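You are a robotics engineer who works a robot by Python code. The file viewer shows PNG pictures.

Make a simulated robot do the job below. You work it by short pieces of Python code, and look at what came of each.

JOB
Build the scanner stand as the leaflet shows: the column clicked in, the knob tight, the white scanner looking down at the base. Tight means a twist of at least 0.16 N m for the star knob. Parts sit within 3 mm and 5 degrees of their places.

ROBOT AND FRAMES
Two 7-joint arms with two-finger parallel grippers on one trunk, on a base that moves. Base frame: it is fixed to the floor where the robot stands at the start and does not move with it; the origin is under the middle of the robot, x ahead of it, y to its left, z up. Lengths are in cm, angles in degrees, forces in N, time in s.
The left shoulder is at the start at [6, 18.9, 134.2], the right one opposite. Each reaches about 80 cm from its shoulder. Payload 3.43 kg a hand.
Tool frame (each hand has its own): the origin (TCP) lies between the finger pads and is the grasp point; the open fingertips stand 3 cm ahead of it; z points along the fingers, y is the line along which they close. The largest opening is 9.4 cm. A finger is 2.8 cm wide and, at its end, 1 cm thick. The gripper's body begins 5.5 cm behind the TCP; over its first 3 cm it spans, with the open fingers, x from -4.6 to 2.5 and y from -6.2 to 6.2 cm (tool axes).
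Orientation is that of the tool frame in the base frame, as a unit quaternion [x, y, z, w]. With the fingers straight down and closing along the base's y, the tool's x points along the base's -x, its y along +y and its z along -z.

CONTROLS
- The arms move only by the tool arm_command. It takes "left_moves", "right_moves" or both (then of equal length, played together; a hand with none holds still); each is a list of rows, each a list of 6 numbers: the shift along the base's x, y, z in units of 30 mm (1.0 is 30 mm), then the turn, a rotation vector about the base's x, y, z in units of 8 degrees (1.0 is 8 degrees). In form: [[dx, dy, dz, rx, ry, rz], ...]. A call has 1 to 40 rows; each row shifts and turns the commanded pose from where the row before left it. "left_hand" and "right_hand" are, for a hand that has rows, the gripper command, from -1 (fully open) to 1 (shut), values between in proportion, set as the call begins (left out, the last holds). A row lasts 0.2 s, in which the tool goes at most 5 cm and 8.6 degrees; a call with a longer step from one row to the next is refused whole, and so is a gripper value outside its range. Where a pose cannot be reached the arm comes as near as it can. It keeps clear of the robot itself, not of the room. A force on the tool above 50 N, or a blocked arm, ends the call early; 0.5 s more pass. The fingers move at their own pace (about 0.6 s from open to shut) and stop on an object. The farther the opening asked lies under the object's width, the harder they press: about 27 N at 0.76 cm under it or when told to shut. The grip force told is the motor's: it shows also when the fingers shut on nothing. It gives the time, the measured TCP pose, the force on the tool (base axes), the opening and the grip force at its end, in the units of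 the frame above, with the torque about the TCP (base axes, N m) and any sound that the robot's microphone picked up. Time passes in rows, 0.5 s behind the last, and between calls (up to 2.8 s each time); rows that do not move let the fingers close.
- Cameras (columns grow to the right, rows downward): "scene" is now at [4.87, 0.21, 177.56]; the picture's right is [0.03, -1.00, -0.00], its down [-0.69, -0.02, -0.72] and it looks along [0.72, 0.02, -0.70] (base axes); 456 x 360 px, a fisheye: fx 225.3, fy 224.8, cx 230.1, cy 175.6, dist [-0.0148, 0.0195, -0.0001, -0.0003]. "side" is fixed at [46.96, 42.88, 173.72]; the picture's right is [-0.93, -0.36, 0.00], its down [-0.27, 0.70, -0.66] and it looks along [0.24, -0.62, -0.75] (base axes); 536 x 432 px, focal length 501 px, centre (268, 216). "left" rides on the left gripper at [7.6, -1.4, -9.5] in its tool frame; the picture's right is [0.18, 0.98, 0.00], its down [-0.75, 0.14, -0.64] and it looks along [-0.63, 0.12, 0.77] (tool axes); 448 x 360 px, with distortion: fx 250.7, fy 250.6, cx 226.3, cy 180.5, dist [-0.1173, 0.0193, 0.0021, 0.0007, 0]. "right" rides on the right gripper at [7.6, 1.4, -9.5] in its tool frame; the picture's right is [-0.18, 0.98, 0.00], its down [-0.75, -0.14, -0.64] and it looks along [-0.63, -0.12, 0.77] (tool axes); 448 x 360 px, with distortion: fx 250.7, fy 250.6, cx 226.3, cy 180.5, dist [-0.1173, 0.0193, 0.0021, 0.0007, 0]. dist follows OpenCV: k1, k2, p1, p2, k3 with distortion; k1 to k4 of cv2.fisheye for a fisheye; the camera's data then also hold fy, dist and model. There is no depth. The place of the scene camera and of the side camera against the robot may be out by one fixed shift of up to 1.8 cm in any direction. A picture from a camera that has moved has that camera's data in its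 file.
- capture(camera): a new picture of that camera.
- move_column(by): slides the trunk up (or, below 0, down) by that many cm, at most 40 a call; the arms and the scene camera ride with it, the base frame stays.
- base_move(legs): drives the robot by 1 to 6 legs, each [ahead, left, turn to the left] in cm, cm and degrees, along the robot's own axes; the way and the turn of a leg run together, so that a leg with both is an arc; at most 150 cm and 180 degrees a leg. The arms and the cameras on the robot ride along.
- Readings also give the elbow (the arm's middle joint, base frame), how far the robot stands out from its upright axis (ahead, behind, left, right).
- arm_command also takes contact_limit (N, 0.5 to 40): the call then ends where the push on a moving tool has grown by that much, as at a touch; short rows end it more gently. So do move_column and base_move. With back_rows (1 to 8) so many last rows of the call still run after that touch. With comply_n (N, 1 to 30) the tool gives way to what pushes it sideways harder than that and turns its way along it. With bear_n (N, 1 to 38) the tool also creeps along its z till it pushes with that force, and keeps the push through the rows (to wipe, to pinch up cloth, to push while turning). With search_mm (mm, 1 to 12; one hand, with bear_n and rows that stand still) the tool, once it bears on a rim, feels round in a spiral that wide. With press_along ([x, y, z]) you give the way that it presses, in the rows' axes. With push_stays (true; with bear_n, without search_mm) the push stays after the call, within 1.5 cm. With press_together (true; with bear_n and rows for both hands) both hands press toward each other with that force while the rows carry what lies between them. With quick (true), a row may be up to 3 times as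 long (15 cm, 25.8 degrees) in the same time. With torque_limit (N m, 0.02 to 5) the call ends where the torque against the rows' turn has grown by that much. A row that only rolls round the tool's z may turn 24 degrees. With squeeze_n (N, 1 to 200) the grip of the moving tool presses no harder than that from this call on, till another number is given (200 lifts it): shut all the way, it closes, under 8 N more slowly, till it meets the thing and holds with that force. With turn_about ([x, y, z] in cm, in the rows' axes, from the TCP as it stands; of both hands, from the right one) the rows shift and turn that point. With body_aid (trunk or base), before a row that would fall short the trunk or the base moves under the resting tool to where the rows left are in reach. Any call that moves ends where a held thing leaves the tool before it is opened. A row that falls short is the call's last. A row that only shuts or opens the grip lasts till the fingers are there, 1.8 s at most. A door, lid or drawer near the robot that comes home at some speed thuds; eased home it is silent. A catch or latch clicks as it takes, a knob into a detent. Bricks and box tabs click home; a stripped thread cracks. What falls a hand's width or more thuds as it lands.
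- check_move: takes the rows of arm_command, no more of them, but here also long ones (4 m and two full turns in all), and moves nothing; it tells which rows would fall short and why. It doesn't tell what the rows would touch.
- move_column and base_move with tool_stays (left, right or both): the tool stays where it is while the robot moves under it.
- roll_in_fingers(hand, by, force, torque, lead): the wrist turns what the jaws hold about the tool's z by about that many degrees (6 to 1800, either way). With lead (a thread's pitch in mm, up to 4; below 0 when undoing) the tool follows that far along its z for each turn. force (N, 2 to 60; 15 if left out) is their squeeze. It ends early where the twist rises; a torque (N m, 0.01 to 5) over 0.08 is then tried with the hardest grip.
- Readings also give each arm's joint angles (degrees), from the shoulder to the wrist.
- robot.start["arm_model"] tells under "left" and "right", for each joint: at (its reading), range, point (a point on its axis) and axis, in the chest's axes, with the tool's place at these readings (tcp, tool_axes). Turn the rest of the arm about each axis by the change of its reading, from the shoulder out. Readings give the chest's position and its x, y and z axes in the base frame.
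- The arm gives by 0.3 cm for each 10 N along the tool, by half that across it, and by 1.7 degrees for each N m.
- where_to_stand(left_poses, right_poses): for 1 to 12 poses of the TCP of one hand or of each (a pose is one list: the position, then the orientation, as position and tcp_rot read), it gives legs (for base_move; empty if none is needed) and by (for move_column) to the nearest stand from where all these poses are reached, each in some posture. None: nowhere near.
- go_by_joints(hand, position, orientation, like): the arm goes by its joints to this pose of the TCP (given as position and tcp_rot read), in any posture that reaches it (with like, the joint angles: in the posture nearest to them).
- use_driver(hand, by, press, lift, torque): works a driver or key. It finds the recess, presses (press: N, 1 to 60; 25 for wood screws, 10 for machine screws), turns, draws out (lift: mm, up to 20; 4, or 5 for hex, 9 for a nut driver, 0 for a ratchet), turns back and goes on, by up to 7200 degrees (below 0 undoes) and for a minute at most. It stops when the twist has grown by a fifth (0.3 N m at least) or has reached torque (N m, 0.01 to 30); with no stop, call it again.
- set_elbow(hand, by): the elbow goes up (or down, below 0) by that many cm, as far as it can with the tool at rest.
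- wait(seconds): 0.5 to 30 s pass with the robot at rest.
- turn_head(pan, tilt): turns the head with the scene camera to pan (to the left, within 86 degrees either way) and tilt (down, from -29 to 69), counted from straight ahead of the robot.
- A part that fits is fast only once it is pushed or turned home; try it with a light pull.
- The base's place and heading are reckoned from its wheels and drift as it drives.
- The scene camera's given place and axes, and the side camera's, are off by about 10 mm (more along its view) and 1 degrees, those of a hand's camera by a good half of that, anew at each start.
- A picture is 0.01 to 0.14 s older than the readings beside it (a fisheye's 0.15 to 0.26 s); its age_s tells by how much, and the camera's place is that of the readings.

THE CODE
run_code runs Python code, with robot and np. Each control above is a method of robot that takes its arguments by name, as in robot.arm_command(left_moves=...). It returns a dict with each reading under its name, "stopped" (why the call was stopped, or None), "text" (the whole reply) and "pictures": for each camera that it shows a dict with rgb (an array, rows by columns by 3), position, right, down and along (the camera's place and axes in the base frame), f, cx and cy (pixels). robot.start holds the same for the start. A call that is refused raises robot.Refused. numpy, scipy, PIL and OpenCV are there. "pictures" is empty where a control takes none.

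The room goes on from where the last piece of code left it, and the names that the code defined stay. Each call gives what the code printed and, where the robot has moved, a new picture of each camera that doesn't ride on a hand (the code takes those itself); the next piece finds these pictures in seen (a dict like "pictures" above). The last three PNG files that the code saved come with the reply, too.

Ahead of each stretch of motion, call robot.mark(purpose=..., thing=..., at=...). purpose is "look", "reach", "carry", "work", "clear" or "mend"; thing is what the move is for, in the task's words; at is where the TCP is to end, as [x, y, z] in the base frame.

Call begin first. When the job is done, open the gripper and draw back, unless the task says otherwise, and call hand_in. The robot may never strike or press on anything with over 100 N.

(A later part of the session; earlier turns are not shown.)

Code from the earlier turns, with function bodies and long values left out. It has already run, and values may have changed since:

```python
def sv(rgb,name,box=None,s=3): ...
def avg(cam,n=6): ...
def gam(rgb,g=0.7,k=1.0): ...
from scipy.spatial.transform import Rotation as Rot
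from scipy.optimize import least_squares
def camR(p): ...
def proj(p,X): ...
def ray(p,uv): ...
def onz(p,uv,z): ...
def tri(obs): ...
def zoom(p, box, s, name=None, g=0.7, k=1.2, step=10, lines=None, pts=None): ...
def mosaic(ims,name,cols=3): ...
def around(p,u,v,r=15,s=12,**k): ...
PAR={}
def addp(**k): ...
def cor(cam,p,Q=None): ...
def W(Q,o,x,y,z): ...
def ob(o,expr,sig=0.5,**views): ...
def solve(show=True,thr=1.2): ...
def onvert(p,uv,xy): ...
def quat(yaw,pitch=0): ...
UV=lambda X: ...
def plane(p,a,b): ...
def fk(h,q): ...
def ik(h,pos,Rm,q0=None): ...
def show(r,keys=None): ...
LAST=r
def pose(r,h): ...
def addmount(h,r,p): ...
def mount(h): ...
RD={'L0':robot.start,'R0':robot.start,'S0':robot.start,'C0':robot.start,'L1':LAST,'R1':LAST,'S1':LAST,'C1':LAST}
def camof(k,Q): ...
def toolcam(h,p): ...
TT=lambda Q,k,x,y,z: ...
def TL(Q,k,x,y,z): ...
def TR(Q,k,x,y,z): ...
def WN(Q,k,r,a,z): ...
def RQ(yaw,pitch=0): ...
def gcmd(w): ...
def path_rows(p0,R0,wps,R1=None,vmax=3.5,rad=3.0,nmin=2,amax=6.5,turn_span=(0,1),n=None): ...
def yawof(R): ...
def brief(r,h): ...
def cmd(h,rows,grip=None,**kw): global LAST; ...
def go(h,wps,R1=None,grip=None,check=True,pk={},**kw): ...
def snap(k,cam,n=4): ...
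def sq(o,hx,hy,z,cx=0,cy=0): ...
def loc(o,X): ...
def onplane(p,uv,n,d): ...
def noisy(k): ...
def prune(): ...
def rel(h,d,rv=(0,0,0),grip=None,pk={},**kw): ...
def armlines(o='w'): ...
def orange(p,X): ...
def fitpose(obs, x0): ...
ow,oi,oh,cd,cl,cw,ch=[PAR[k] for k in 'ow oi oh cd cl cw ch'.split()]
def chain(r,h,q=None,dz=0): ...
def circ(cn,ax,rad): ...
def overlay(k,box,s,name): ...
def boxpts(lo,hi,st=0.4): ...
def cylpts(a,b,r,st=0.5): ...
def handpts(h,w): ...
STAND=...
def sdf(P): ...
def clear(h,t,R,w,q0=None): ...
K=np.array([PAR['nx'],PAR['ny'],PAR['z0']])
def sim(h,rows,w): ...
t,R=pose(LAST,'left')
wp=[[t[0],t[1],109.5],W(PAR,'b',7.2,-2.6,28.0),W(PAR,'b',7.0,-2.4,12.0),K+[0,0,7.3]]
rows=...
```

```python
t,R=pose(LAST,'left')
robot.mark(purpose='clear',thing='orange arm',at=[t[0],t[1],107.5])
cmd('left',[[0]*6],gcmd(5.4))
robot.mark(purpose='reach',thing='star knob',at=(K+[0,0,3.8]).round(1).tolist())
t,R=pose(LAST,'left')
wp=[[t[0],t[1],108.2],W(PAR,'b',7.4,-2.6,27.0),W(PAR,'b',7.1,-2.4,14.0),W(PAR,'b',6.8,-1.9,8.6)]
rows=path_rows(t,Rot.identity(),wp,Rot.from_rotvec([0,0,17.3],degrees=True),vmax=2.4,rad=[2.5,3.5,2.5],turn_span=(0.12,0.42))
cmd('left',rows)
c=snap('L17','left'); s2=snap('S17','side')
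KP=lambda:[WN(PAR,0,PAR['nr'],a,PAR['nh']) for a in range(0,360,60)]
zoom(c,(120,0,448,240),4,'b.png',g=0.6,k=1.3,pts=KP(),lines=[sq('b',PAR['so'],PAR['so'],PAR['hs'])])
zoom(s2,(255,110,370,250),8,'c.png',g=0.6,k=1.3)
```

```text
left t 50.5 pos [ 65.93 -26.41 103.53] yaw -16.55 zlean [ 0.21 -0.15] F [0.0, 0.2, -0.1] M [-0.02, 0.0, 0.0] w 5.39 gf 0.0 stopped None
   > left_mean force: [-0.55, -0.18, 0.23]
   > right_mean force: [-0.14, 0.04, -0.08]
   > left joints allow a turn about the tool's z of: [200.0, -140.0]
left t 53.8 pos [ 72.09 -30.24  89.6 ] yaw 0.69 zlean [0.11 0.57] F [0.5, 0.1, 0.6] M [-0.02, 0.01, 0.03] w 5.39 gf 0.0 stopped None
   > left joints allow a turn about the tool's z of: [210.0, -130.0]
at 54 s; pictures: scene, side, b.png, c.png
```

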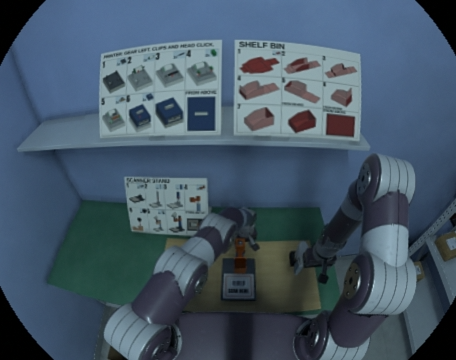

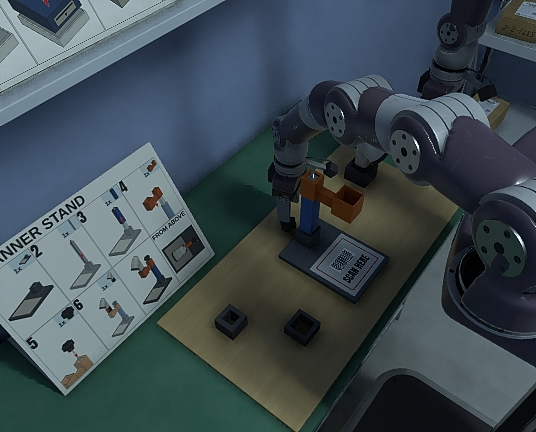

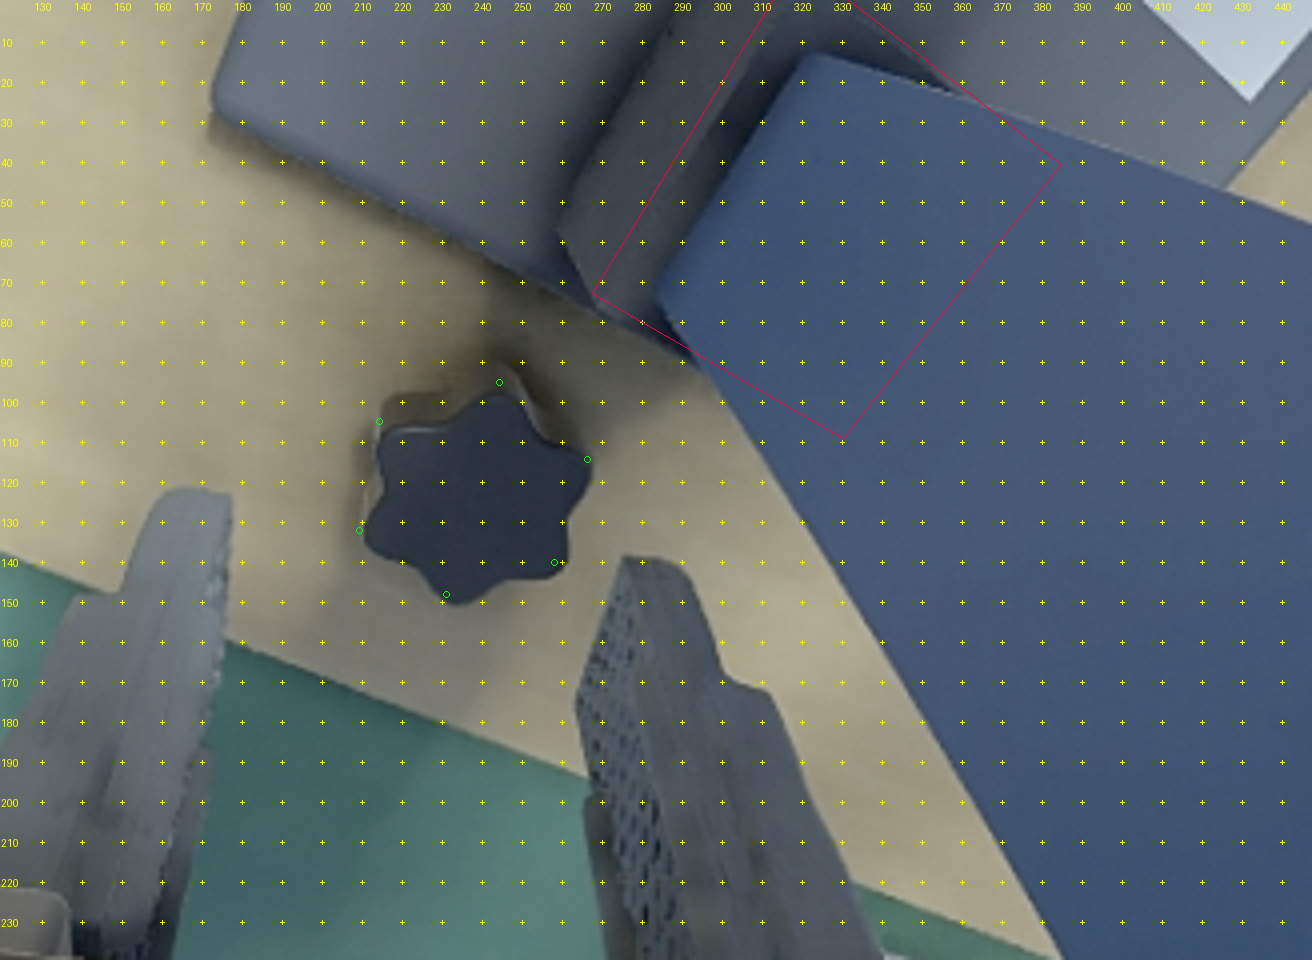

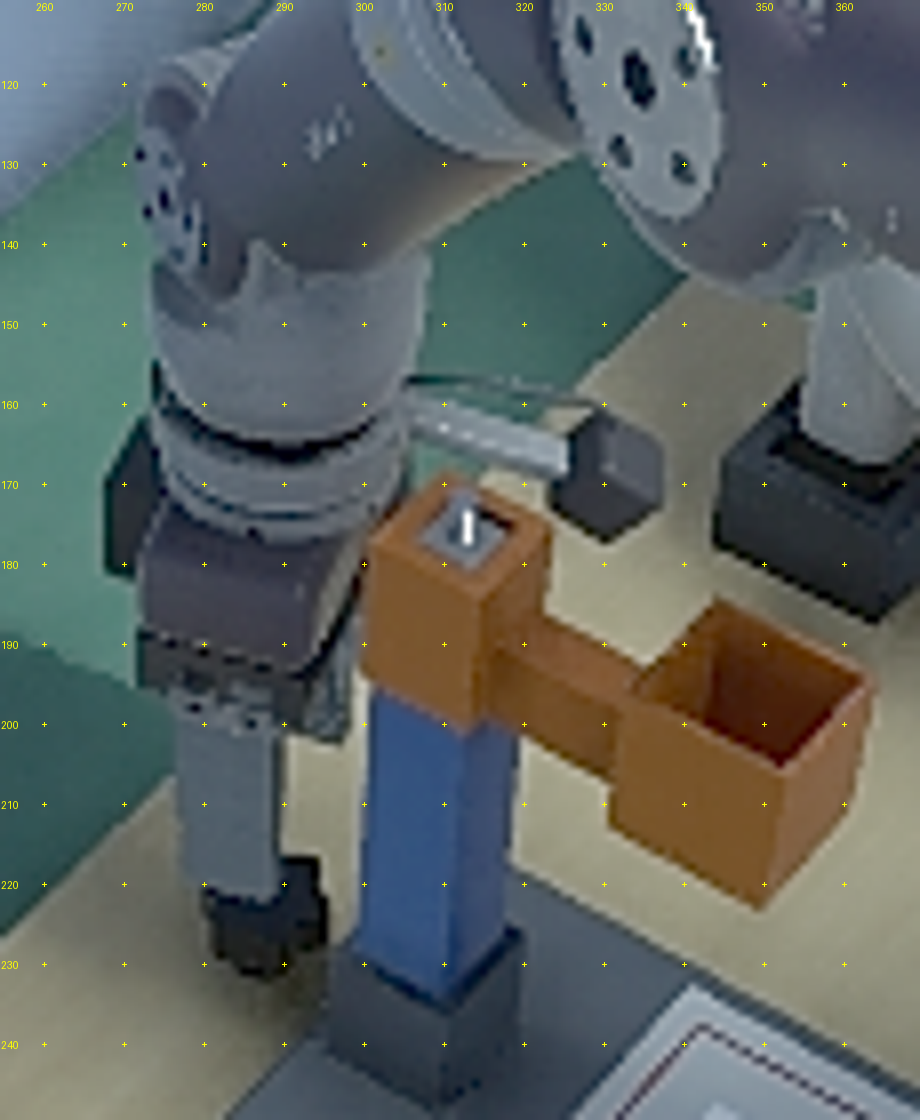

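```python
for a,uv in [(0,(233,150.6)),(60,(260,142)),(120,(267.3,116)),(180,(244.7,97.5)),(240,(214.5,107.7)),(300,(210.3,135))]: ob(WN,f'nr,{a},nh',0.7,L17=uv)
ob('b','l0,lw,tb',0.4,L17=(432,24.8)); ob('b','so,-so,hs',L17=(267.7,75)); ob('b','so,-so,tb',L17=(258.2,57.5)); ob('b','p0,-pw,tb',1.0,L17=(171.5,27))
prune(); solve(False); print({k:round(PAR[k],2) for k in 'nx ny na nh nr z0 bx by'.split()},[round(PAR[f'L17_{a}{i}'],2) for a in 'tr' for i in range(3)],LAST['left_joint angles'])
K=np.array([PAR['nx'],PAR['ny'],PAR['z0']]); t,R=pose(LAST,'left')
print(clear('left',K+[0,0,3.9],R,5.4))
rel('left',[K+[0,0,6.3]-t,K+[0,0,3.9]-t],rv=[-0.4,0,0],pk=dict(vmax=1.2,rad=1),contact_limit=4)
print(LAST['left_joint angles'])
c=snap('L18','left'); s2=snap('S18','side')
zoom(c,(120,0,448,240),4,'b.png',g=0.6,k=1.3,pts=KP(),lines=[sq('b',PAR['so'],PAR['so'],PAR['hs'])])
zoom(s2,(255,110,370,250),8,'c.png',g=0.6,k=1.3)
```

```text
res L0 b p1,pw,tb [-1.4  1. ]
  res L1 k -kw,-kw,kh [-1.1 -1.3]
  res LT  -tx,-ty,tz [-0.2  2.4]
  res L2  nr,60,nh [0.9 1.8]
  res L10 o -oi,oi,oh [ 0.4 -1.2]
  res L17 b so,-so,tb [-0.5 -2.8]
rms 0.6304671537405784
{'nx': np.float64(71.77), 'ny': np.float64(-29.3), 'na': np.float64(0.27), 'nh': np.float64(2.72), 'nr': np.float64(2.03), 'z0': np.float64(80.87), 'bx': np.float64(65.97), 'by': np.float64(-26.48)} [np.float64(-0.05), np.float64(-0.01), np.float64(-0.02), np.float64(-0.19), np.float64(0.32), np.float64(-0.27)] [-25.0, 90.4, 8.2, 39.9, -0.5, 41.5, 43.0]
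({'body': 1.31, 'fing': 1.08, 'wrist': 1.23, 'cam': 1.15, 'fore': 1.53, 'j6': 1.73}, array([-24., 106.,   1.,  29.,  -1.,  45.,  42.]), np.float64(0.0))
left t 56.3 pos [ 71.62 -29.13  84.66] yaw 0.80 zlean [-0.23 -0.  ] F [-0.1, 0.2, 0.4] M [-0.01, -0.03, 0.01] w 5.39 gf 0.0 stopped None
   > left joints allow a turn about the tool's z of: [210.0, -130.0]
[-24.2, 102.8, 3.9, 30.7, 0.1, 42.7, 41.7]
at 56 s; pictures: scene, side, b.png, c.png
```

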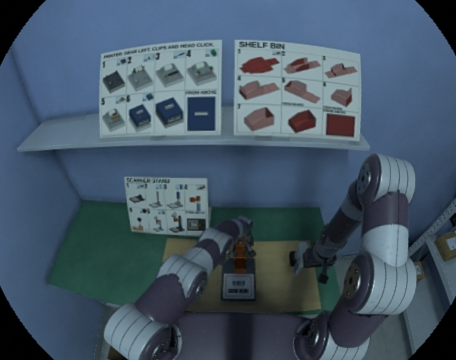

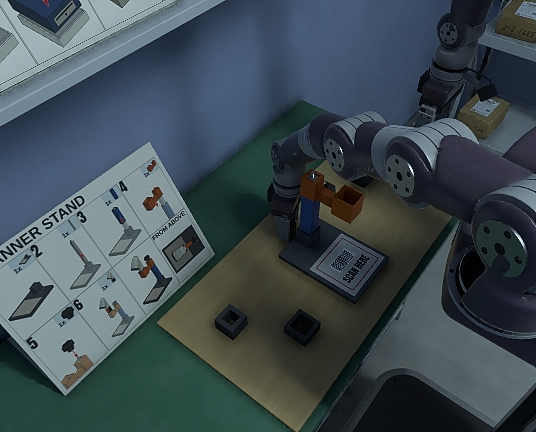

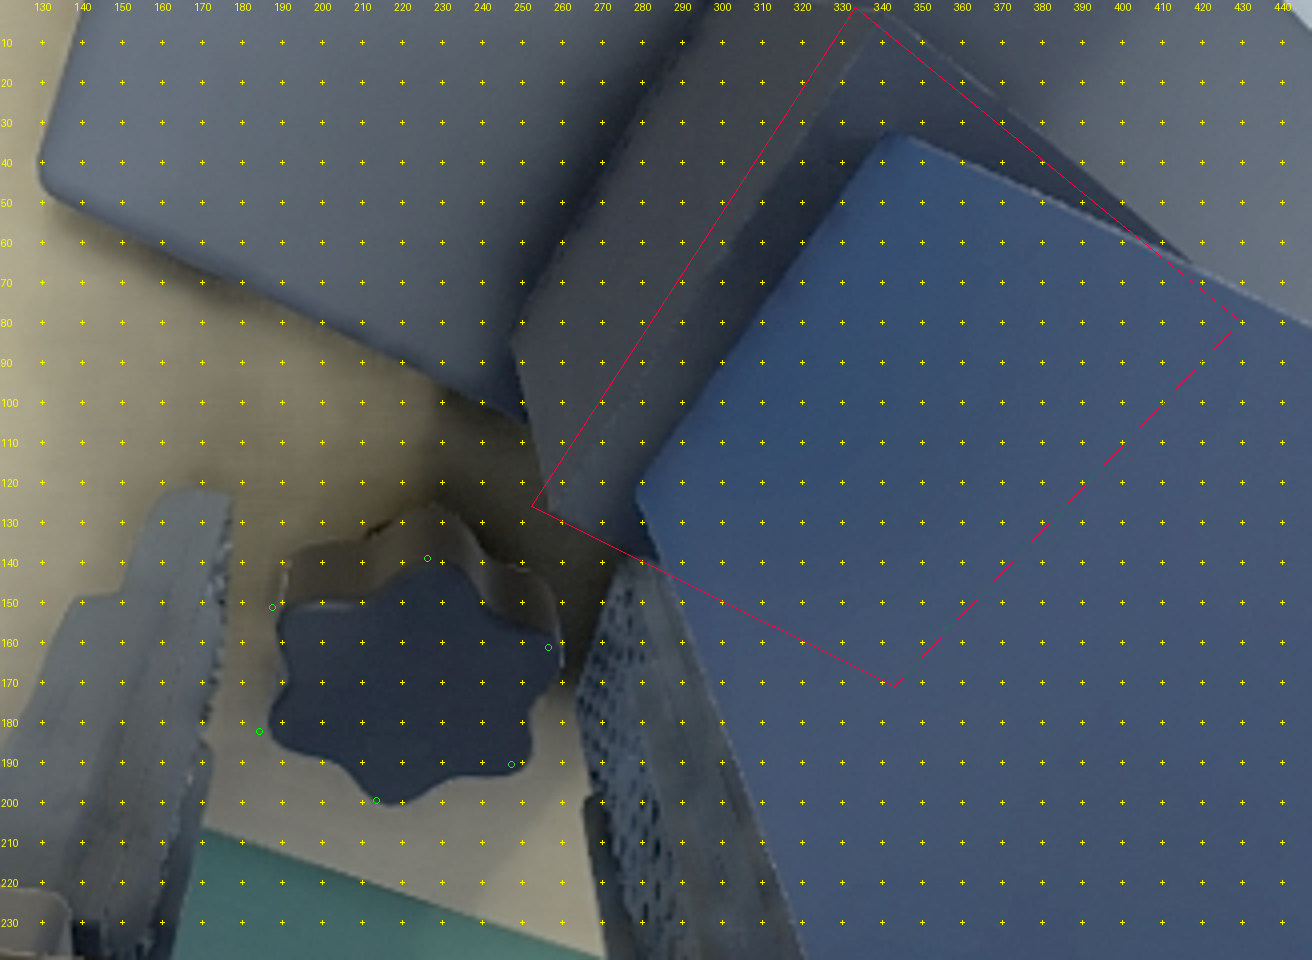

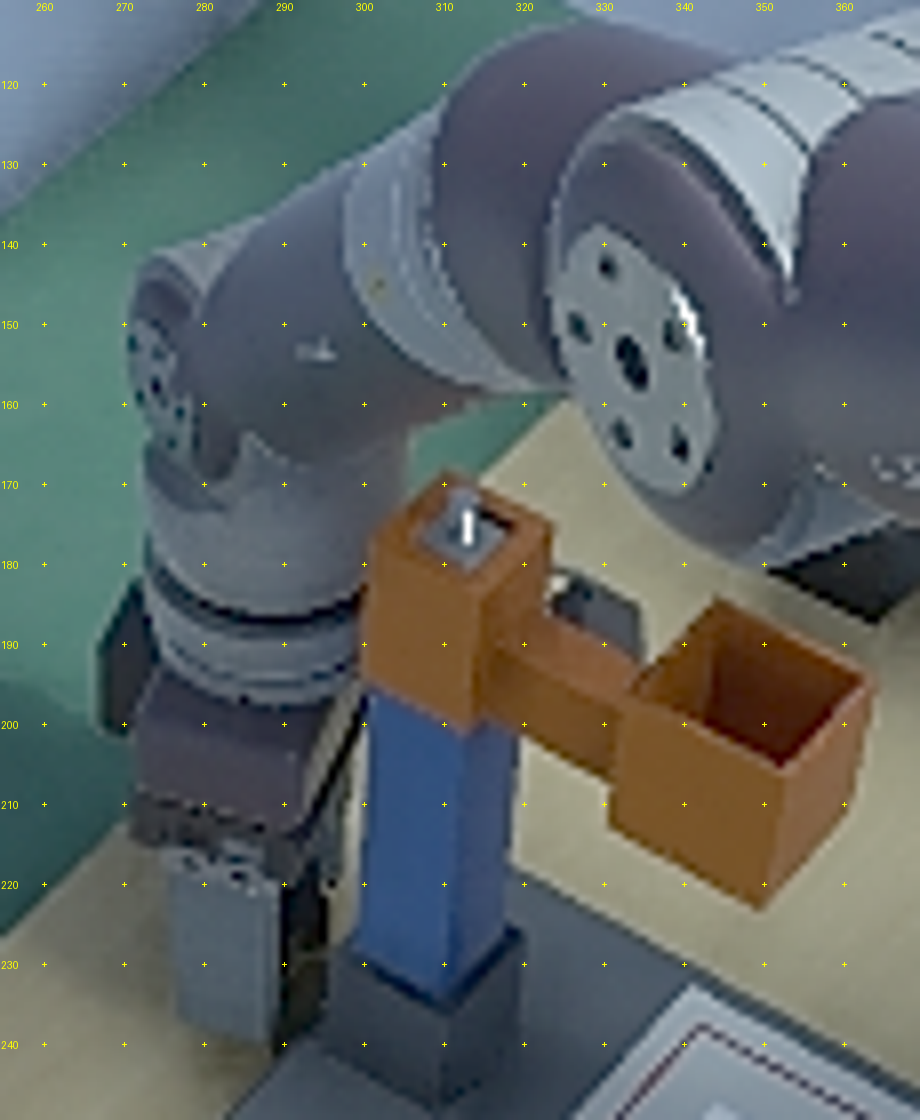

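```python
ct=camof('LT',PAR)
kp=np.array([onplane(ct,uv,[0,0,1],1.07) for uv in [(217.5,200.7),(250.5,191),(259,162),(228.5,139.8),(190,152.5),(186.7,182.5)]]); print(kp,kp.mean(0))
t,R=pose(LAST,'left'); d=R@np.r_[kp.mean(0)[:2],0]; print(d)
d=np.clip(d,-0.25,0.25)
cmd('left',[[d[0]/3,d[1]/3,0.03,0,0,0],[0]*6,[0]*6],1.0); GK=LAST
c=snap('L19','left')
zoom(c,(160,100,290,220),9,'b.png',g=0.55,k=1.5)
```

```text
[[-2.304  0.045  1.07 ]
 [-1.235  1.777  1.07 ]
 [ 0.815  1.739  1.07 ]
 [ 1.85  -0.051  1.07 ]
 [ 0.81  -1.824  1.07 ]
 [-1.198 -1.841  1.07 ]] [-0.21  -0.026  1.07 ]
[ 0.211 -0.023 -0.001]
left t 57.3 pos [ 71.91 -29.26  84.64] yaw 0.80 zlean [ 0.12 -0.11] F [-0.6, -1.4, -0.5] M [0.03, 0.0, 0.0] w 3.59 gf 27.0 stopped None
   > left_mean force: [-0.02, -0.21, 0.08]
   > right_mean force: [-0.06, 0.34, -0.26]
   > left joints allow a turn about the tool's z of: [210.0, -130.0]
at 57 s; pictures: scene, side, b.png
```

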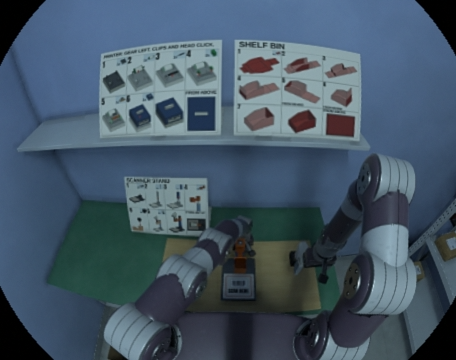

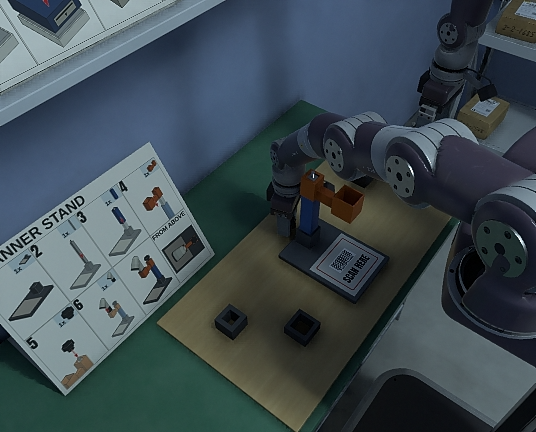

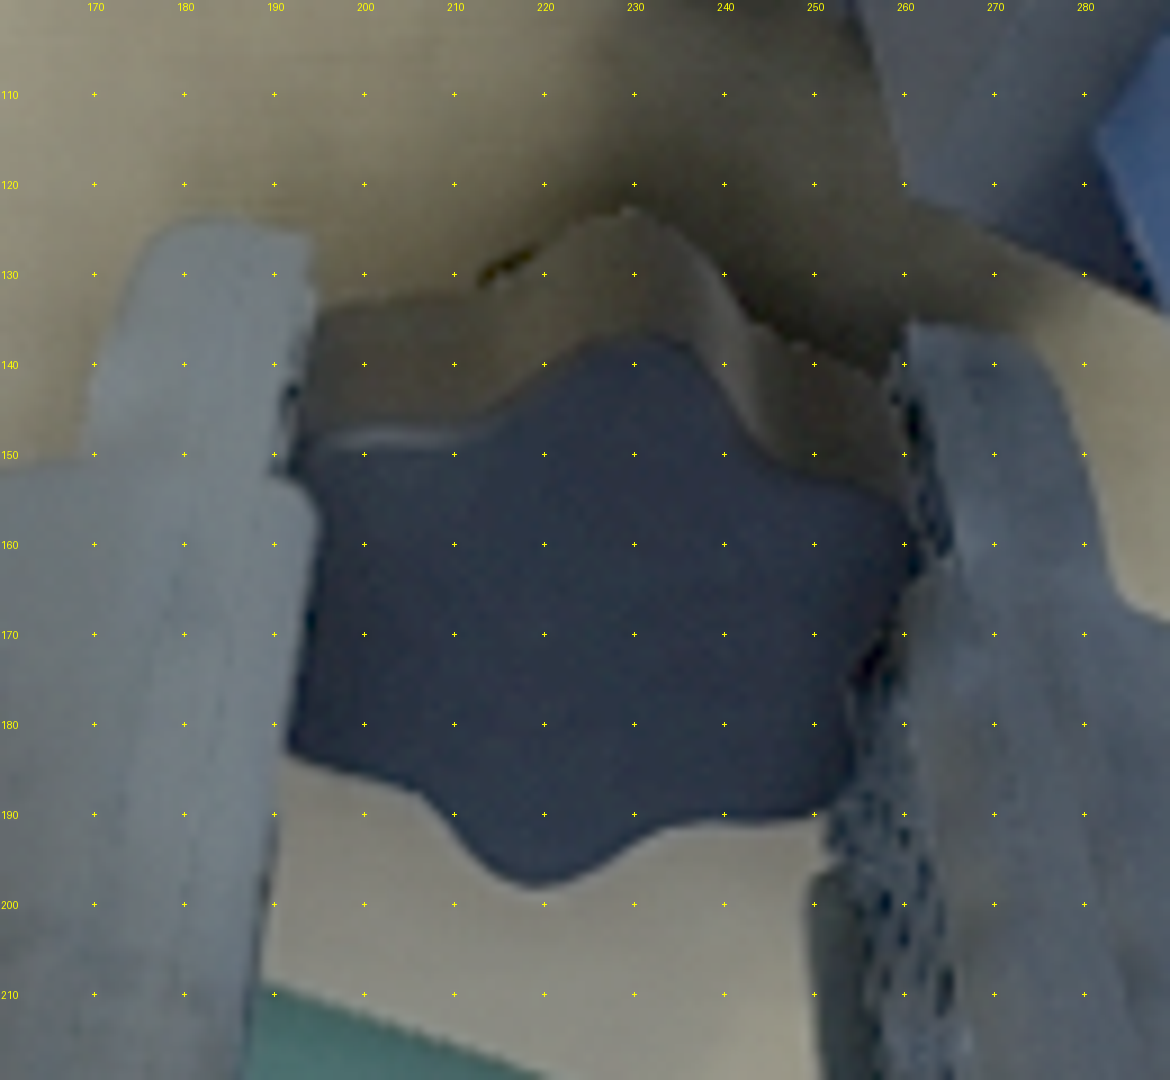

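```python
print([onplane(ct,uv,[0,0,1],1.07) for uv in [(219.5,198),(231,136.8)]])
ob('e','0,0,ez+ks-kz',0.7,L16=(223,189.7)); ob('e','-kt,-kt,ez',0.7,L16=(209.8,158.2)); ob('e','-kt,kt,ez',0.7,L16=(241.5,162.3)); ob('e','kt,kt,ez',0.7,L16=(236,186.3)); ob('e','kt,-kt,ez',0.7,L16=(206.3,182.8))
ob('b','l0,-lw,tb',0.3,L16=(170.2,9)); ob('b','p0,pw,tb',0.8,L16=(276.8,98.7)); ob('b','p0,-pw,tb',0.8,L16=(159.7,79.8))
noisy('L16'); prune(); solve(False); E=np.array([PAR['ex'],PAR['ey'],PAR['z0']+PAR['ez']+PAR['ks']-PAR['kz']]); print(E,loc('b',E))
robot.mark(purpose='carry',thing='star knob',at=(E+[0,0,3.6]).round(1).tolist())
t,R=pose(LAST,'left')
wp=[t+[0,0,2.5],W(PAR,'b',7.1,-2.3,12.0),W(PAR,'b',7.1,-2.3,20.5),W(PAR,'b',5.5,-1.7,28.8),E+[0,0,5.8],E+[0,0,4.35]]
rows=path_rows(t,Rot.identity(),wp,Rot.from_rotvec([0,0,72],degrees=True),vmax=2.4,rad=[1.5,2.5,3,3,1.3],turn_span=(0.55,0.97),n=15)
rows=np.array(rows); z=t[2]+3*np.cumsum(rows[:,2]); i0=int(np.argmax(z>100.3))+1
first=rows[:i0].copy(); first[:,3:]=0; p1=t+3*first[:,:3].sum(0)
pts=np.vstack([p1,p1+3*np.cumsum(np.array(path_rows(p1,Rot.identity(),wp[3:],rad=[3,1.3],n=200))[:,:3],0)])
s=np.r_[0,np.cumsum(np.linalg.norm(np.diff(pts,axis=0),axis=1))]; w=np.array([2.2,2,1.9,1.8,1.7,1.6,1.4,1.2,.8,.3]); f=np.r_[0,np.cumsum(w)]/w.sum()
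X=np.array([np.interp(f*s[-1],s,pts[:,i]) for i in range(3)]).T; a=np.array([4,8,8.4,8.4,8.4,8.4,8.4,8,7,3])
rows=np.vstack([first,np.c_[np.diff(X,axis=0)/3,np.zeros((10,2)),a/8]]).tolist()
sim('left',rows,3.6); print(robot.check_move(left_moves=rows)['text'])
```

```text
[array([-2.068,  0.126,  1.07 ]), array([2.034, 0.037, 1.07 ])]
  res L0 b p1,pw,tb [-1.4  1. ]
  res L1 k -kw,-kw,kh [-1.1 -1.3]
  res LT  -tx,-ty,tz [-0.2  2.4]
  res L2  nr,60,nh [1.  1.8]
  res L10 o -oi,oi,oh [ 0.4 -1.2]
  res L17 b so,-so,tb [-0.5 -2.8]
rms 0.626774334612243
[ 65.931 -26.453 104.025] [-0.042  0.013 23.156]
[ 6.5 -1.   4.5] 1 {'body': 1.44, 'fing': 1.47, 'wrist': 1.3, 'cam': 0.98, 'fore': 2.12, 'j6': 2.08} 0.0
[ 6.5 -1.1  6.4] 1 {'body': 1.4, 'fing': 2.23, 'wrist': 1.35, 'cam': 0.93, 'fore': 3.53, 'j6': 3.42} 0.0
[ 6.8 -1.5  8.7] 1 {'body': 1.34, 'fing': 2.59, 'wrist': 1.57, 'cam': 1.44, 'fore': 5.58, 'j6': 5.54} 0.0
[ 7.  -2.  11.1] 1 {'body': 1.46, 'fing': 2.94, 'wrist': 1.81, 'cam': 2.08, 'fore': 7.78, 'j6': 7.7} 0.0
[ 7.1 -2.3 13.5] 1 {'body': 1.58, 'fing': 3.05, 'wrist': 2.48, 'cam': 3.03, 'fore': 10.06, 'j6': 9.76} 0.0
[ 7.1 -2.3 15.9] 1 {'body': 1.6, 'fing': 3.06, 'wrist': 4.38, 'cam': 4.25, 'fore': 12.35, 'j6': 11.86} 0.0
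[ 7.1 -2.3 18.3] 1 {'body': 2.4, 'fing': 3.06, 'wrist': 6.18, 'cam': 5.95, 'fore': 14.65, 'j6': 14.02} 0.0
[ 6.9 -2.2 20.7] 1 {'body': 4.21, 'fing': 2.92, 'wrist': 8.19, 'cam': 7.74, 'fore': 16.93, 'j6': 16.18} 0.0
[ 6.6 -2.1 22.7] 5 {'body': 5.55, 'fing': 2.44, 'wrist': 9.97, 'cam': 9.67, 'fore': 18.87, 'j6': 18.0} 0.0
[ 6.2 -2.  24.6] 13 {'body': 7.03, 'fing': 1.96, 'wrist': 11.68, 'cam': 11.73, 'fore': 20.65, 'j6': 19.69} 0.0
[ 5.9 -1.9 26.4] 21 {'body': 8.67, 'fing': 1.98, 'wrist': 13.35, 'cam': 13.7, 'fore': 22.34, 'j6': 21.31} 0.0
[ 5.2 -1.6 27.9] 30 {'body': 10.14, 'fing': 2.48, 'wrist': 14.72, 'cam': 15.34, 'fore': 23.79, 'j6': 22.61} 0.0
[ 3.9 -1.2 28.7] 38 {'body': 10.98, 'fing': 2.54, 'wrist': 15.48, 'cam': 16.27, 'fore': 24.7, 'j6': 23.23} 0.0
[ 2.4 -0.7 28.9] 46 {'body': 11.18, 'fing': 2.68, 'wrist': 15.69, 'cam': 16.56, 'fore': 25.07, 'j6': 23.26} 0.0
[ 1.1 -0.4 28.9] 55 {'body': 11.22, 'fing': 2.72, 'wrist': 15.82, 'cam': 16.63, 'fore': 25.33, 'j6': 23.23} 0.0
[ 0.2 -0.1 28.5] 63 {'body': 10.81, 'fing': 2.6, 'wrist': 15.56, 'cam': 16.24, 'fore': 25.17, 'j6': 22.81} 0.0
[-0.   0.  27.8] 70 {'body': 10.09, 'fing': 2.12, 'wrist': 14.88, 'cam': 15.57, 'fore': 24.56, 'j6': 22.1} 0.0
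[-0.   0.  27.5] 73 {'body': 9.81, 'fing': 1.93, 'wrist': 14.6, 'cam': 15.32, 'fore': 24.3, 'j6': 21.81} 0.0
every row is in reach
at 57 s; pictures: scene, side
```

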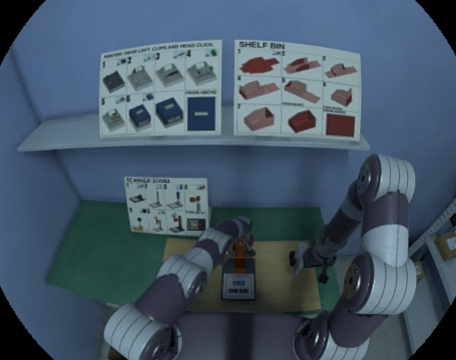

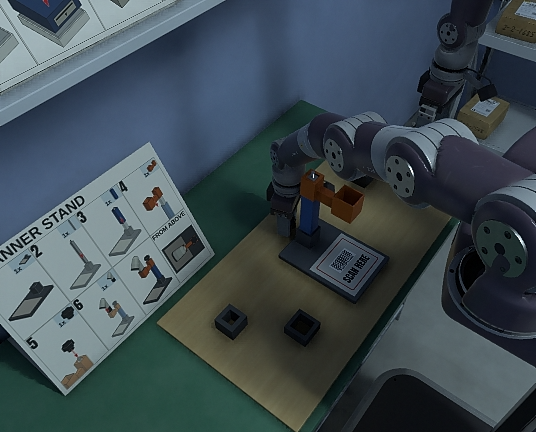

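```python
cmd('left',rows)
c=snap('L20','left'); s2=snap('S20','side')
Ls=[sq('e',ow,ow,21.95),sq('e',cl,cw,21.95,-cd),sq('b',PAR['so'],PAR['so'],PAR['hs'])]
t,R=pose(LAST,'left')
zoom(c,(100,0,448,230),4,'b.png',g=0.6,k=1.3,lines=Ls,pts=[E])
zoom(s2,(285,130,345,205),14,'c.png',g=0.6,k=1.3,lines=Ls[:1]+[circ(t+R[:,2]*3.77,R[:,2],1.2)],pts=[E])
print(t-E)
```

```text
left t 61.6 pos [ 65.92 -26.47 108.43] yaw 72.59 zlean [0.34 0.11] F [-0.9, -0.4, 0.2] M [0.02, 0.0, -0.03] w 3.59 gf 27.1 stopped None
   > left joints allow a turn about the tool's z of: [280.0, -50.0]
[-0.011 -0.017  4.405]
at 62 s; pictures: scene, side, b.png, c.png
```

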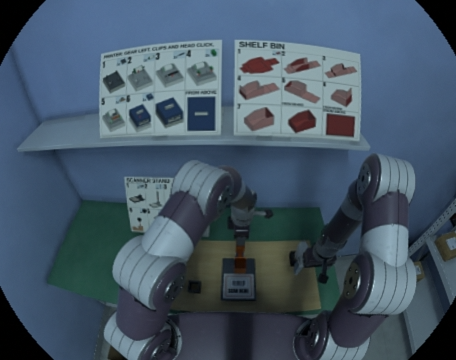

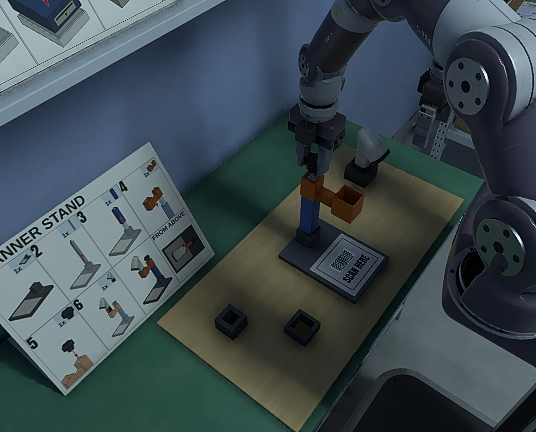

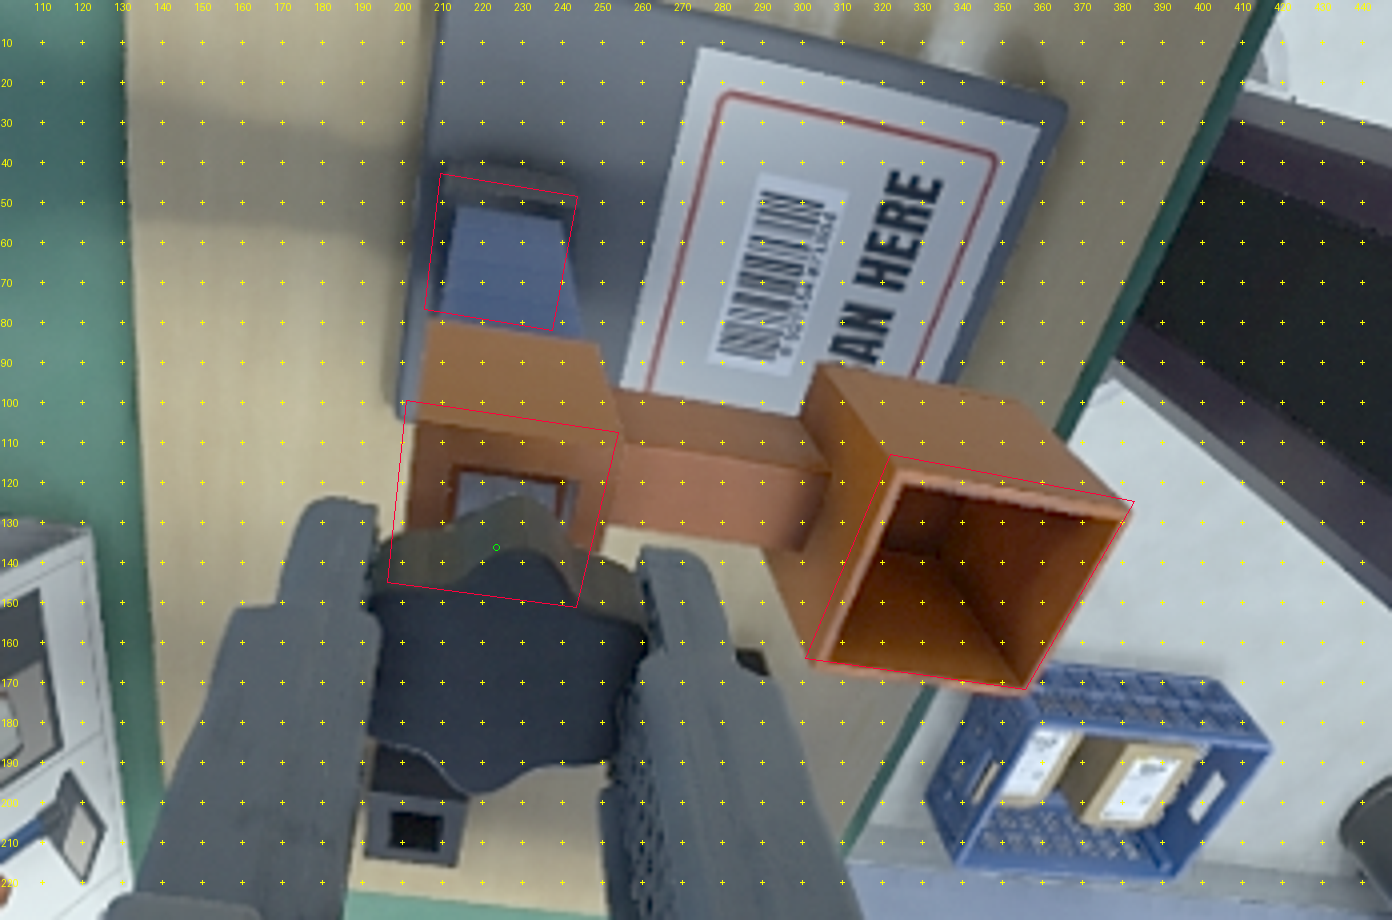

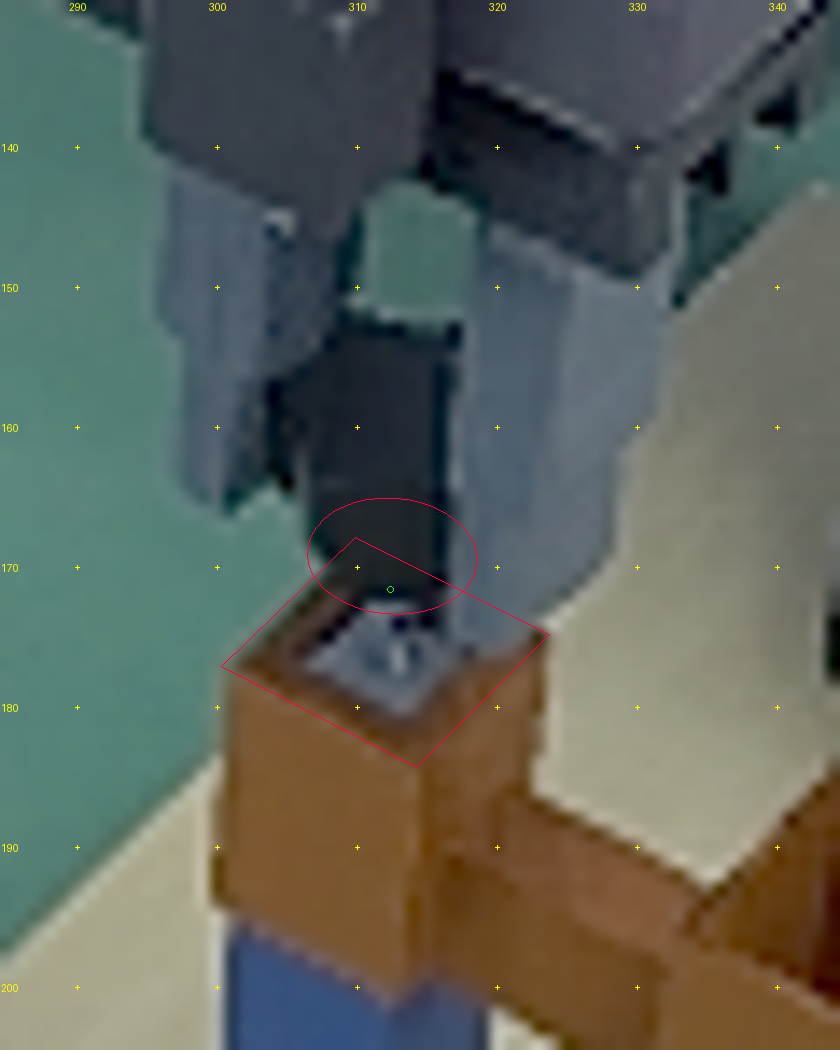

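```python
addp(vx=65.95,vy=-26.46,va=-16.6,vz=17.)
ob('v','ow,-ow,vz+oh',L20=(203.3,103.2),S17=(310.7,168)); ob('v','-ow,-ow,vz+oh',L20=(255.3,110),S17=(323.8,175)); ob('v','ow,-ow,vz',L20=(206.5,79.3)); ob('v','-ow,-ow,vz',L20=(249,85.5))
ob('v','ow,ow,vz+oh',S17=(300.3,177)); ob('v','-ow,ow,vz+oh',S17=(314.2,184)); ob('v','ow,ow,vz',S17=(299.3,194.2)); ob('v','-ow,ow,vz',S17=(312.8,201.6))
ob('v','oi,-oi,vz+oh',L20=(212.7,115.3)); ob('v','-oi,-oi,vz+oh',L20=(244,119.5))
ob('v','-cd+cl,-cw,vz+ch',L20=(323,116),S17=(344.2,183.7)); ob('v','-cd-cl,-cw,vz+ch',L20=(383,126.3),S17=(364.2,194)); ob('v','-cd-cl,cw,vz+ch',L20=(356.5,173.5),S17=(352,206.7)); ob('v','-cd+cl,cw,vz+ch',L20=(301.8,165.8)); ob('v','-cd+cl,-cw,vz',L20=(303.8,90.3))
ob('v','-cd-cl,cw,vz',S17=(349.6,223.5)); ob('v','-cd+cl,cw,vz',S17=(330.2,212.6))
for e,uv in [('-ow,-ow,vz',(200.8,101.6)),('-ow,ow,vz',(253.3,109.8)),('-ow,-ow,vz+oh',(193.6,143.5)),('-ow,ow,vz+oh',(264,153.5)),('oi,oi,vz+oh',(239.5,192.4)),('oi,-oi,vz+oh',(201.6,187.8)),('-cd+cl,-cw,vz+ch',(195,39.2)),('-cd+cl,cw,vz+ch',(305,60))]: ob('v',e,L16=uv)
ob('b','l0,-lw,tb',0.4,L20=(274,10.8)); ob('b','l1,-lw,tb',0.4,L20=(359.8,31))
noisy('L20'); prune(); solve()
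c=camof('L20',PAR); ct=camof('LT',PAR)
def truetool(k,h='left'):
    c=camof(k,PAR); ct=camof('LT' if h=='left' else 'RT',PAR); R=camR(c)@camR(ct).T; return c['position']-R@ct['position'],R
tt,RR=truetool('L20'); E=np.array([PAR['ex'],PAR['ey'],PAR['z0']+PAR['ez']+PAR['ks']-PAR['kz']])
print(tt,np.degrees(RR[:2,2]),E,'stud in tool',RR.T@(E-tt),'hub in tool',RR.T@(W(PAR,'v',0,0,PAR['vz']+PAR['oh'])-tt))
print([onplane(ct,uv,[0,0,1],1.07) for uv in [(219.5,198),(231,136.8)]])
```

```text
res L0 b p1,pw,tb [-1.4  1. ]
  res L1 k -kw,-kw,kh [-1.1 -1.3]
  res LT  -tx,-ty,tz [-0.2  2.5]
  res L2  nr,60,nh [0.9 1.8]
  res L10 o -oi,oi,oh [ 0.4 -1.2]
  res L17 b so,-so,tb [-0.4 -2.7]
  res L20 v -ow,-ow,vz+oh [0.3 1.2]
rms 0.6511443917968249
side_t0=-0.24±0.22; side_r0=0.00±0.09; side_t1=1.61±0.19; side_r1=-0.57±0.13; side_t2=-0.68±0.17; side_r2=0.17±0.12; scene_t0=-1.01±0.69; scene_r0=0.02±0.34; scene_t1=0.08±0.65; scene_r1=-0.01±0.34; scene_t2=-0.47±0.39; scene_r2=0.18±0.28; left_t0=0.17±0.02; left_r0=-0.04±0.09; left_t1=-0.22±0.05; left_r1=-0.05±0.08; left_t2=-0.32±0.11; left_r2=0.83±0.07; right_t0=-0.56±0.03; right_r0=-0.16±0.13; right_t1=0.47±0.06; right_r1=0.03±0.12; right_t2=-0.81±0.11; right_r2=-0.43±0.09; z0=81.03±0.11; bx=65.85±0.05; by=-26.45±0.03; ba=-16.56±0.09; tb=1.55±0.05; hs=5.89±0.05; so=1.99±0.01; si=1.16±0.01; l0=-5.04±0.02; l1=-16.66±0.03; lw=6.57±0.01; p0=2.83±0.03; p1=-17.48±0.06; pw=7.37±0.03; mx=61.01±0.07; my=-24.96±0.06; ma=-16.62±0.10; mw=36.00±0.06; md=17.98±0.05; hx=73.56±0.06; hy=-0.55±0.04; ha=-16.51±0.27; hw=2.33±0.01; hh=3.44±0.04; gx=59.78±0.06; gy=-4.75±0.04; ga=-16.69±0.26; gw=2.65±0.01; gh=2.29±0.07; sx=59.76±0.06; sy=-4.76±0.03; sa=-16.64±0.34; sw=1.51±0.01; sh=10.99±0.05; sn=1.15±0.02; ox=76.07±0.06; oy=-16.52±0.04; oa=-33.36±0.16; ow=1.69±0.01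; oi=1.03±0.01; oh=4.95±0.03; cd=8.48±0.02; cw=2.11±0.01; cl=2.32±0.01; ch=4.90±0.04; fx=60.07±0.09; fy=-52.93±0.07; fa=-16.73±0.65; fw=2.99±0.04; fl=3.18±0.05; fh=3.87±0.11; odx=0.31±0.09; ody=-0.18±0.11; oda=-0.05±0.14; qx=2.48±0.08; qz=-6.51±0.10; q1=3.90±0.06; q2=2.14±0.03; tx=1.35±0.02; ty=4.80±0.03; tz=2.98±0.07; kx=73.54±0.06; ky=-0.53±0.04; ka=-15.96±0.72; kw=0.98±0.02; kh=19.57±0.06; ks=21.15±0.06; nx=71.66±0.06; ny=-29.27±0.04; na=0.30±0.44; nh=2.73±0.06; nr=2.03±0.02; kt=0.79±0.01; kz=19.88±0.06; wx=73.07±0.06; wy=-9.96±0.04; wa=-35.67±0.21; ob=1.07±0.03; ex=65.75±0.09; ey=-26.43±0.03; ea=-16.47±0.29; ez=21.91±0.09; vx=65.86±0.04; vy=-26.42±0.03; va=-16.45±0.17; vz=17.03±0.05
[ 65.991 -26.437 108.404] [ 0.197 -0.13 ] [ 65.755 -26.435 104.204] stud in tool [0.065 0.243 4.2  ] hub in tool [0.022 0.149 5.396]
[array([-2.102,  0.128,  1.07 ]), array([2.059, 0.037, 1.07 ])]
at 62 s; pictures: none, as the robot has not moved
```

```python
rel('left',[[-0.08,-0.01,-0.3],[-0.08,-0.01,-1.8]],pk=dict(vmax=0.25,rad=0.1),contact_limit=3)
c=snap('L21','left'); s2=snap('S21','side')
t,R=pose(LAST,'left')
zoom(c,(150,60,400,220),5,'b.png',g=0.6,k=1.3)
zoom(s2,(285,130,345,205),12,'c.png',g=0.6,k=1.3,lines=[circ(t+R[:,2]*3.7,R[:,2],1.2)],pts=[E])
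```

```text
left t 63.1 pos [ 65.74 -26.51 107.84] yaw 72.59 zlean [0.34 0.11] F [0.1, 0.5, 0.0] M [-0.03, -0.01, -0.04] w 3.59 gf 27.2 stopped stopped in row 5 (left hand): the force on the tool changed by as much as was asked; the commanded pose now lies on the row's line, as far along as the tool got
   > left joints allow a turn about the tool's z of: [280.0, -50.0]
   > stopped in row 5 (left hand): the force on the tool changed by as much as was asked; the commanded pose now lies on the row's line, as far along as the tool got
at 63 s; pictures: scene, side, b.png, c.png
```

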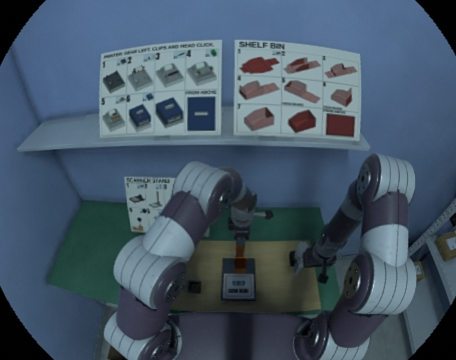

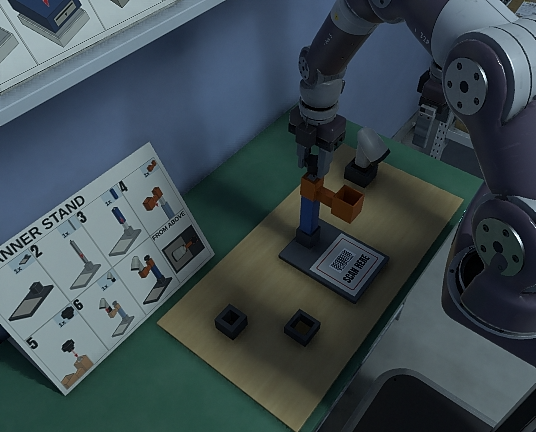

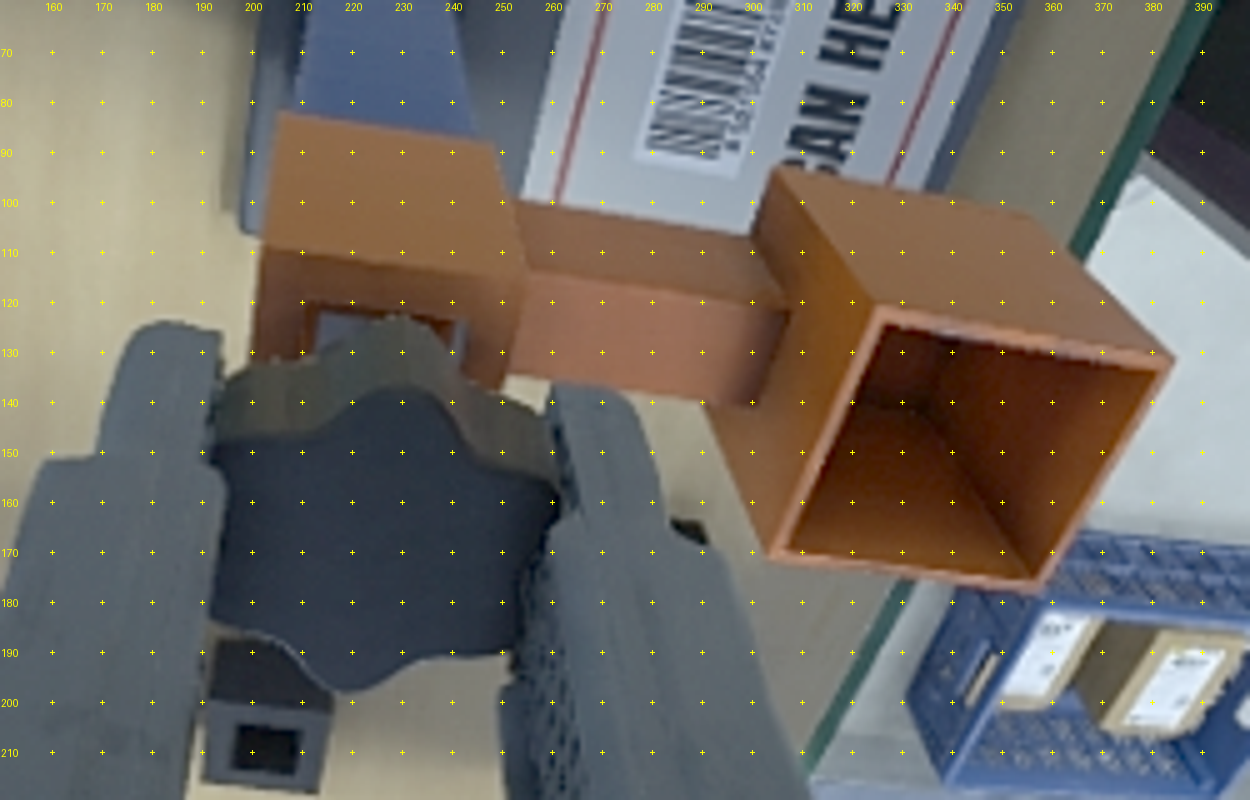

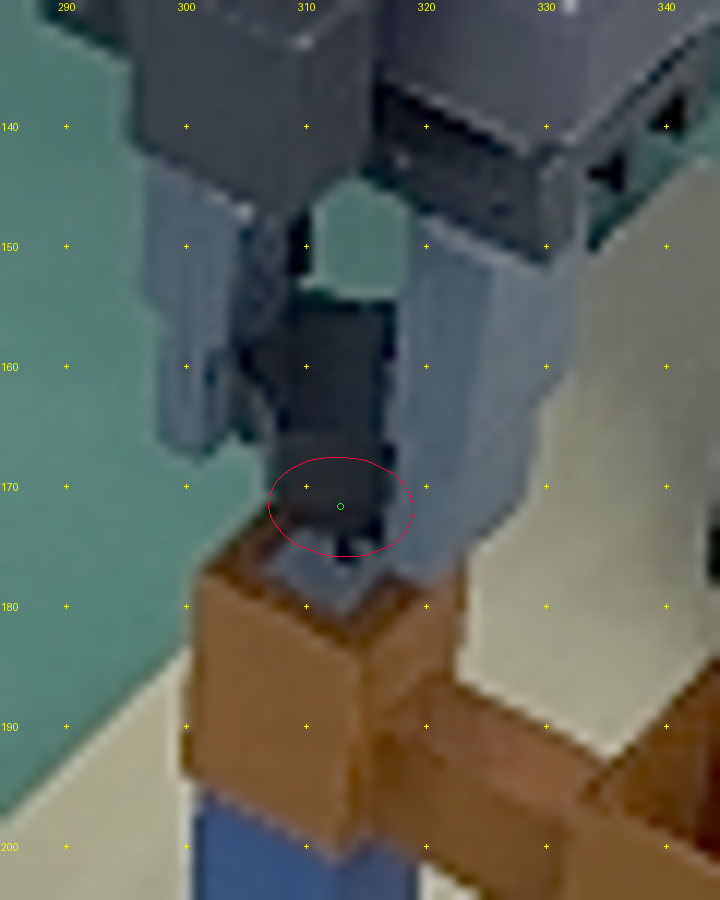

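```python
ow,oi,oh,cd,cl,cw,ch=[PAR[k] for k in 'ow oi oh cd cl cw ch'.split()]
def hubintool(obs,k):
    t,R=pose(RD[k],'left'); R0=R.T@Rot.from_euler('z',PAR['va'],degrees=True).as_matrix(); p0=R.T@(W(PAR,'v',0,0,PAR['vz']+oh)-t)
    def f(x):
        Rr=Rot.from_rotvec(x[3:],degrees=True).as_matrix()@R0
        return np.r_[np.concatenate([(proj(ct,p0+x[:3]+Rr@(np.array(l)-[0,0,oh]))[0]-uv)/0.6 for l,uv in obs]),x[3:]/0.25,x[2]/0.07]
    s=least_squares(f,np.zeros(6)); print('hub top in tool',p0+s.x[:3],'by readings',p0,'rms',np.sqrt(np.mean(s.fun**2)))
hubintool([((ow,-ow,oh),(201.7,108.2)),((-ow,-ow,oh),(255.3,115.3)),((ow,-ow,0),(205.3,81.7)),((-ow,-ow,0),(248.3,88.3)),((oi,-oi,oh),(211,119.5)),((-oi,-oi,oh),(243.3,124.2)),((-cd+cl,-cw,ch),(324.6,120.6)),((-cd-cl,-cw,ch),(385,131)),((-cd-cl,cw,ch),(357.3,178.6)),((-cd+cl,cw,ch),(302.6,171.3)),((-cd+cl,-cw,0),(304,92.8))],'L21')
```

```text
hub top in tool [-0.054  0.092  4.849] by readings [-0.1   -0.065  4.833] rms 0.6291646941991714
at 63 s; pictures: none, as the robot has not moved
```

```python
t,R=pose(LAST,'left')
robot.mark(purpose='work',thing='star knob',at=[t[0],t[1],106.7])
cmd('left',[[0,0,0,0,0,-1.0]]+[[0,0,0,0,0,-2.0]]*15+[[0,0,0,0,0,-1.0]],bear_n=4,torque_limit=0.15)
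c=snap('L22','left'); s2=snap('S22','side')
zoom(c,(0,0,448,260),3,'b.png',g=0.6,k=1.3,step=20)
zoom(s2,(285,130,345,205),12,'c.png',g=0.6,k=1.3)
```

```text
left t 66.9 pos [ 65.59 -26.35 107.1 ] yaw 176.68 zlean [-0.33  0.35] F [-2.8, 0.8, 3.4] M [-0.07, -0.05, 0.03] w 3.59 gf 26.8 stopped None
   > left joints allow a turn about the tool's z of: [30.0, -310.0]
at 67 s; pictures: scene, side, b.png, c.png
```

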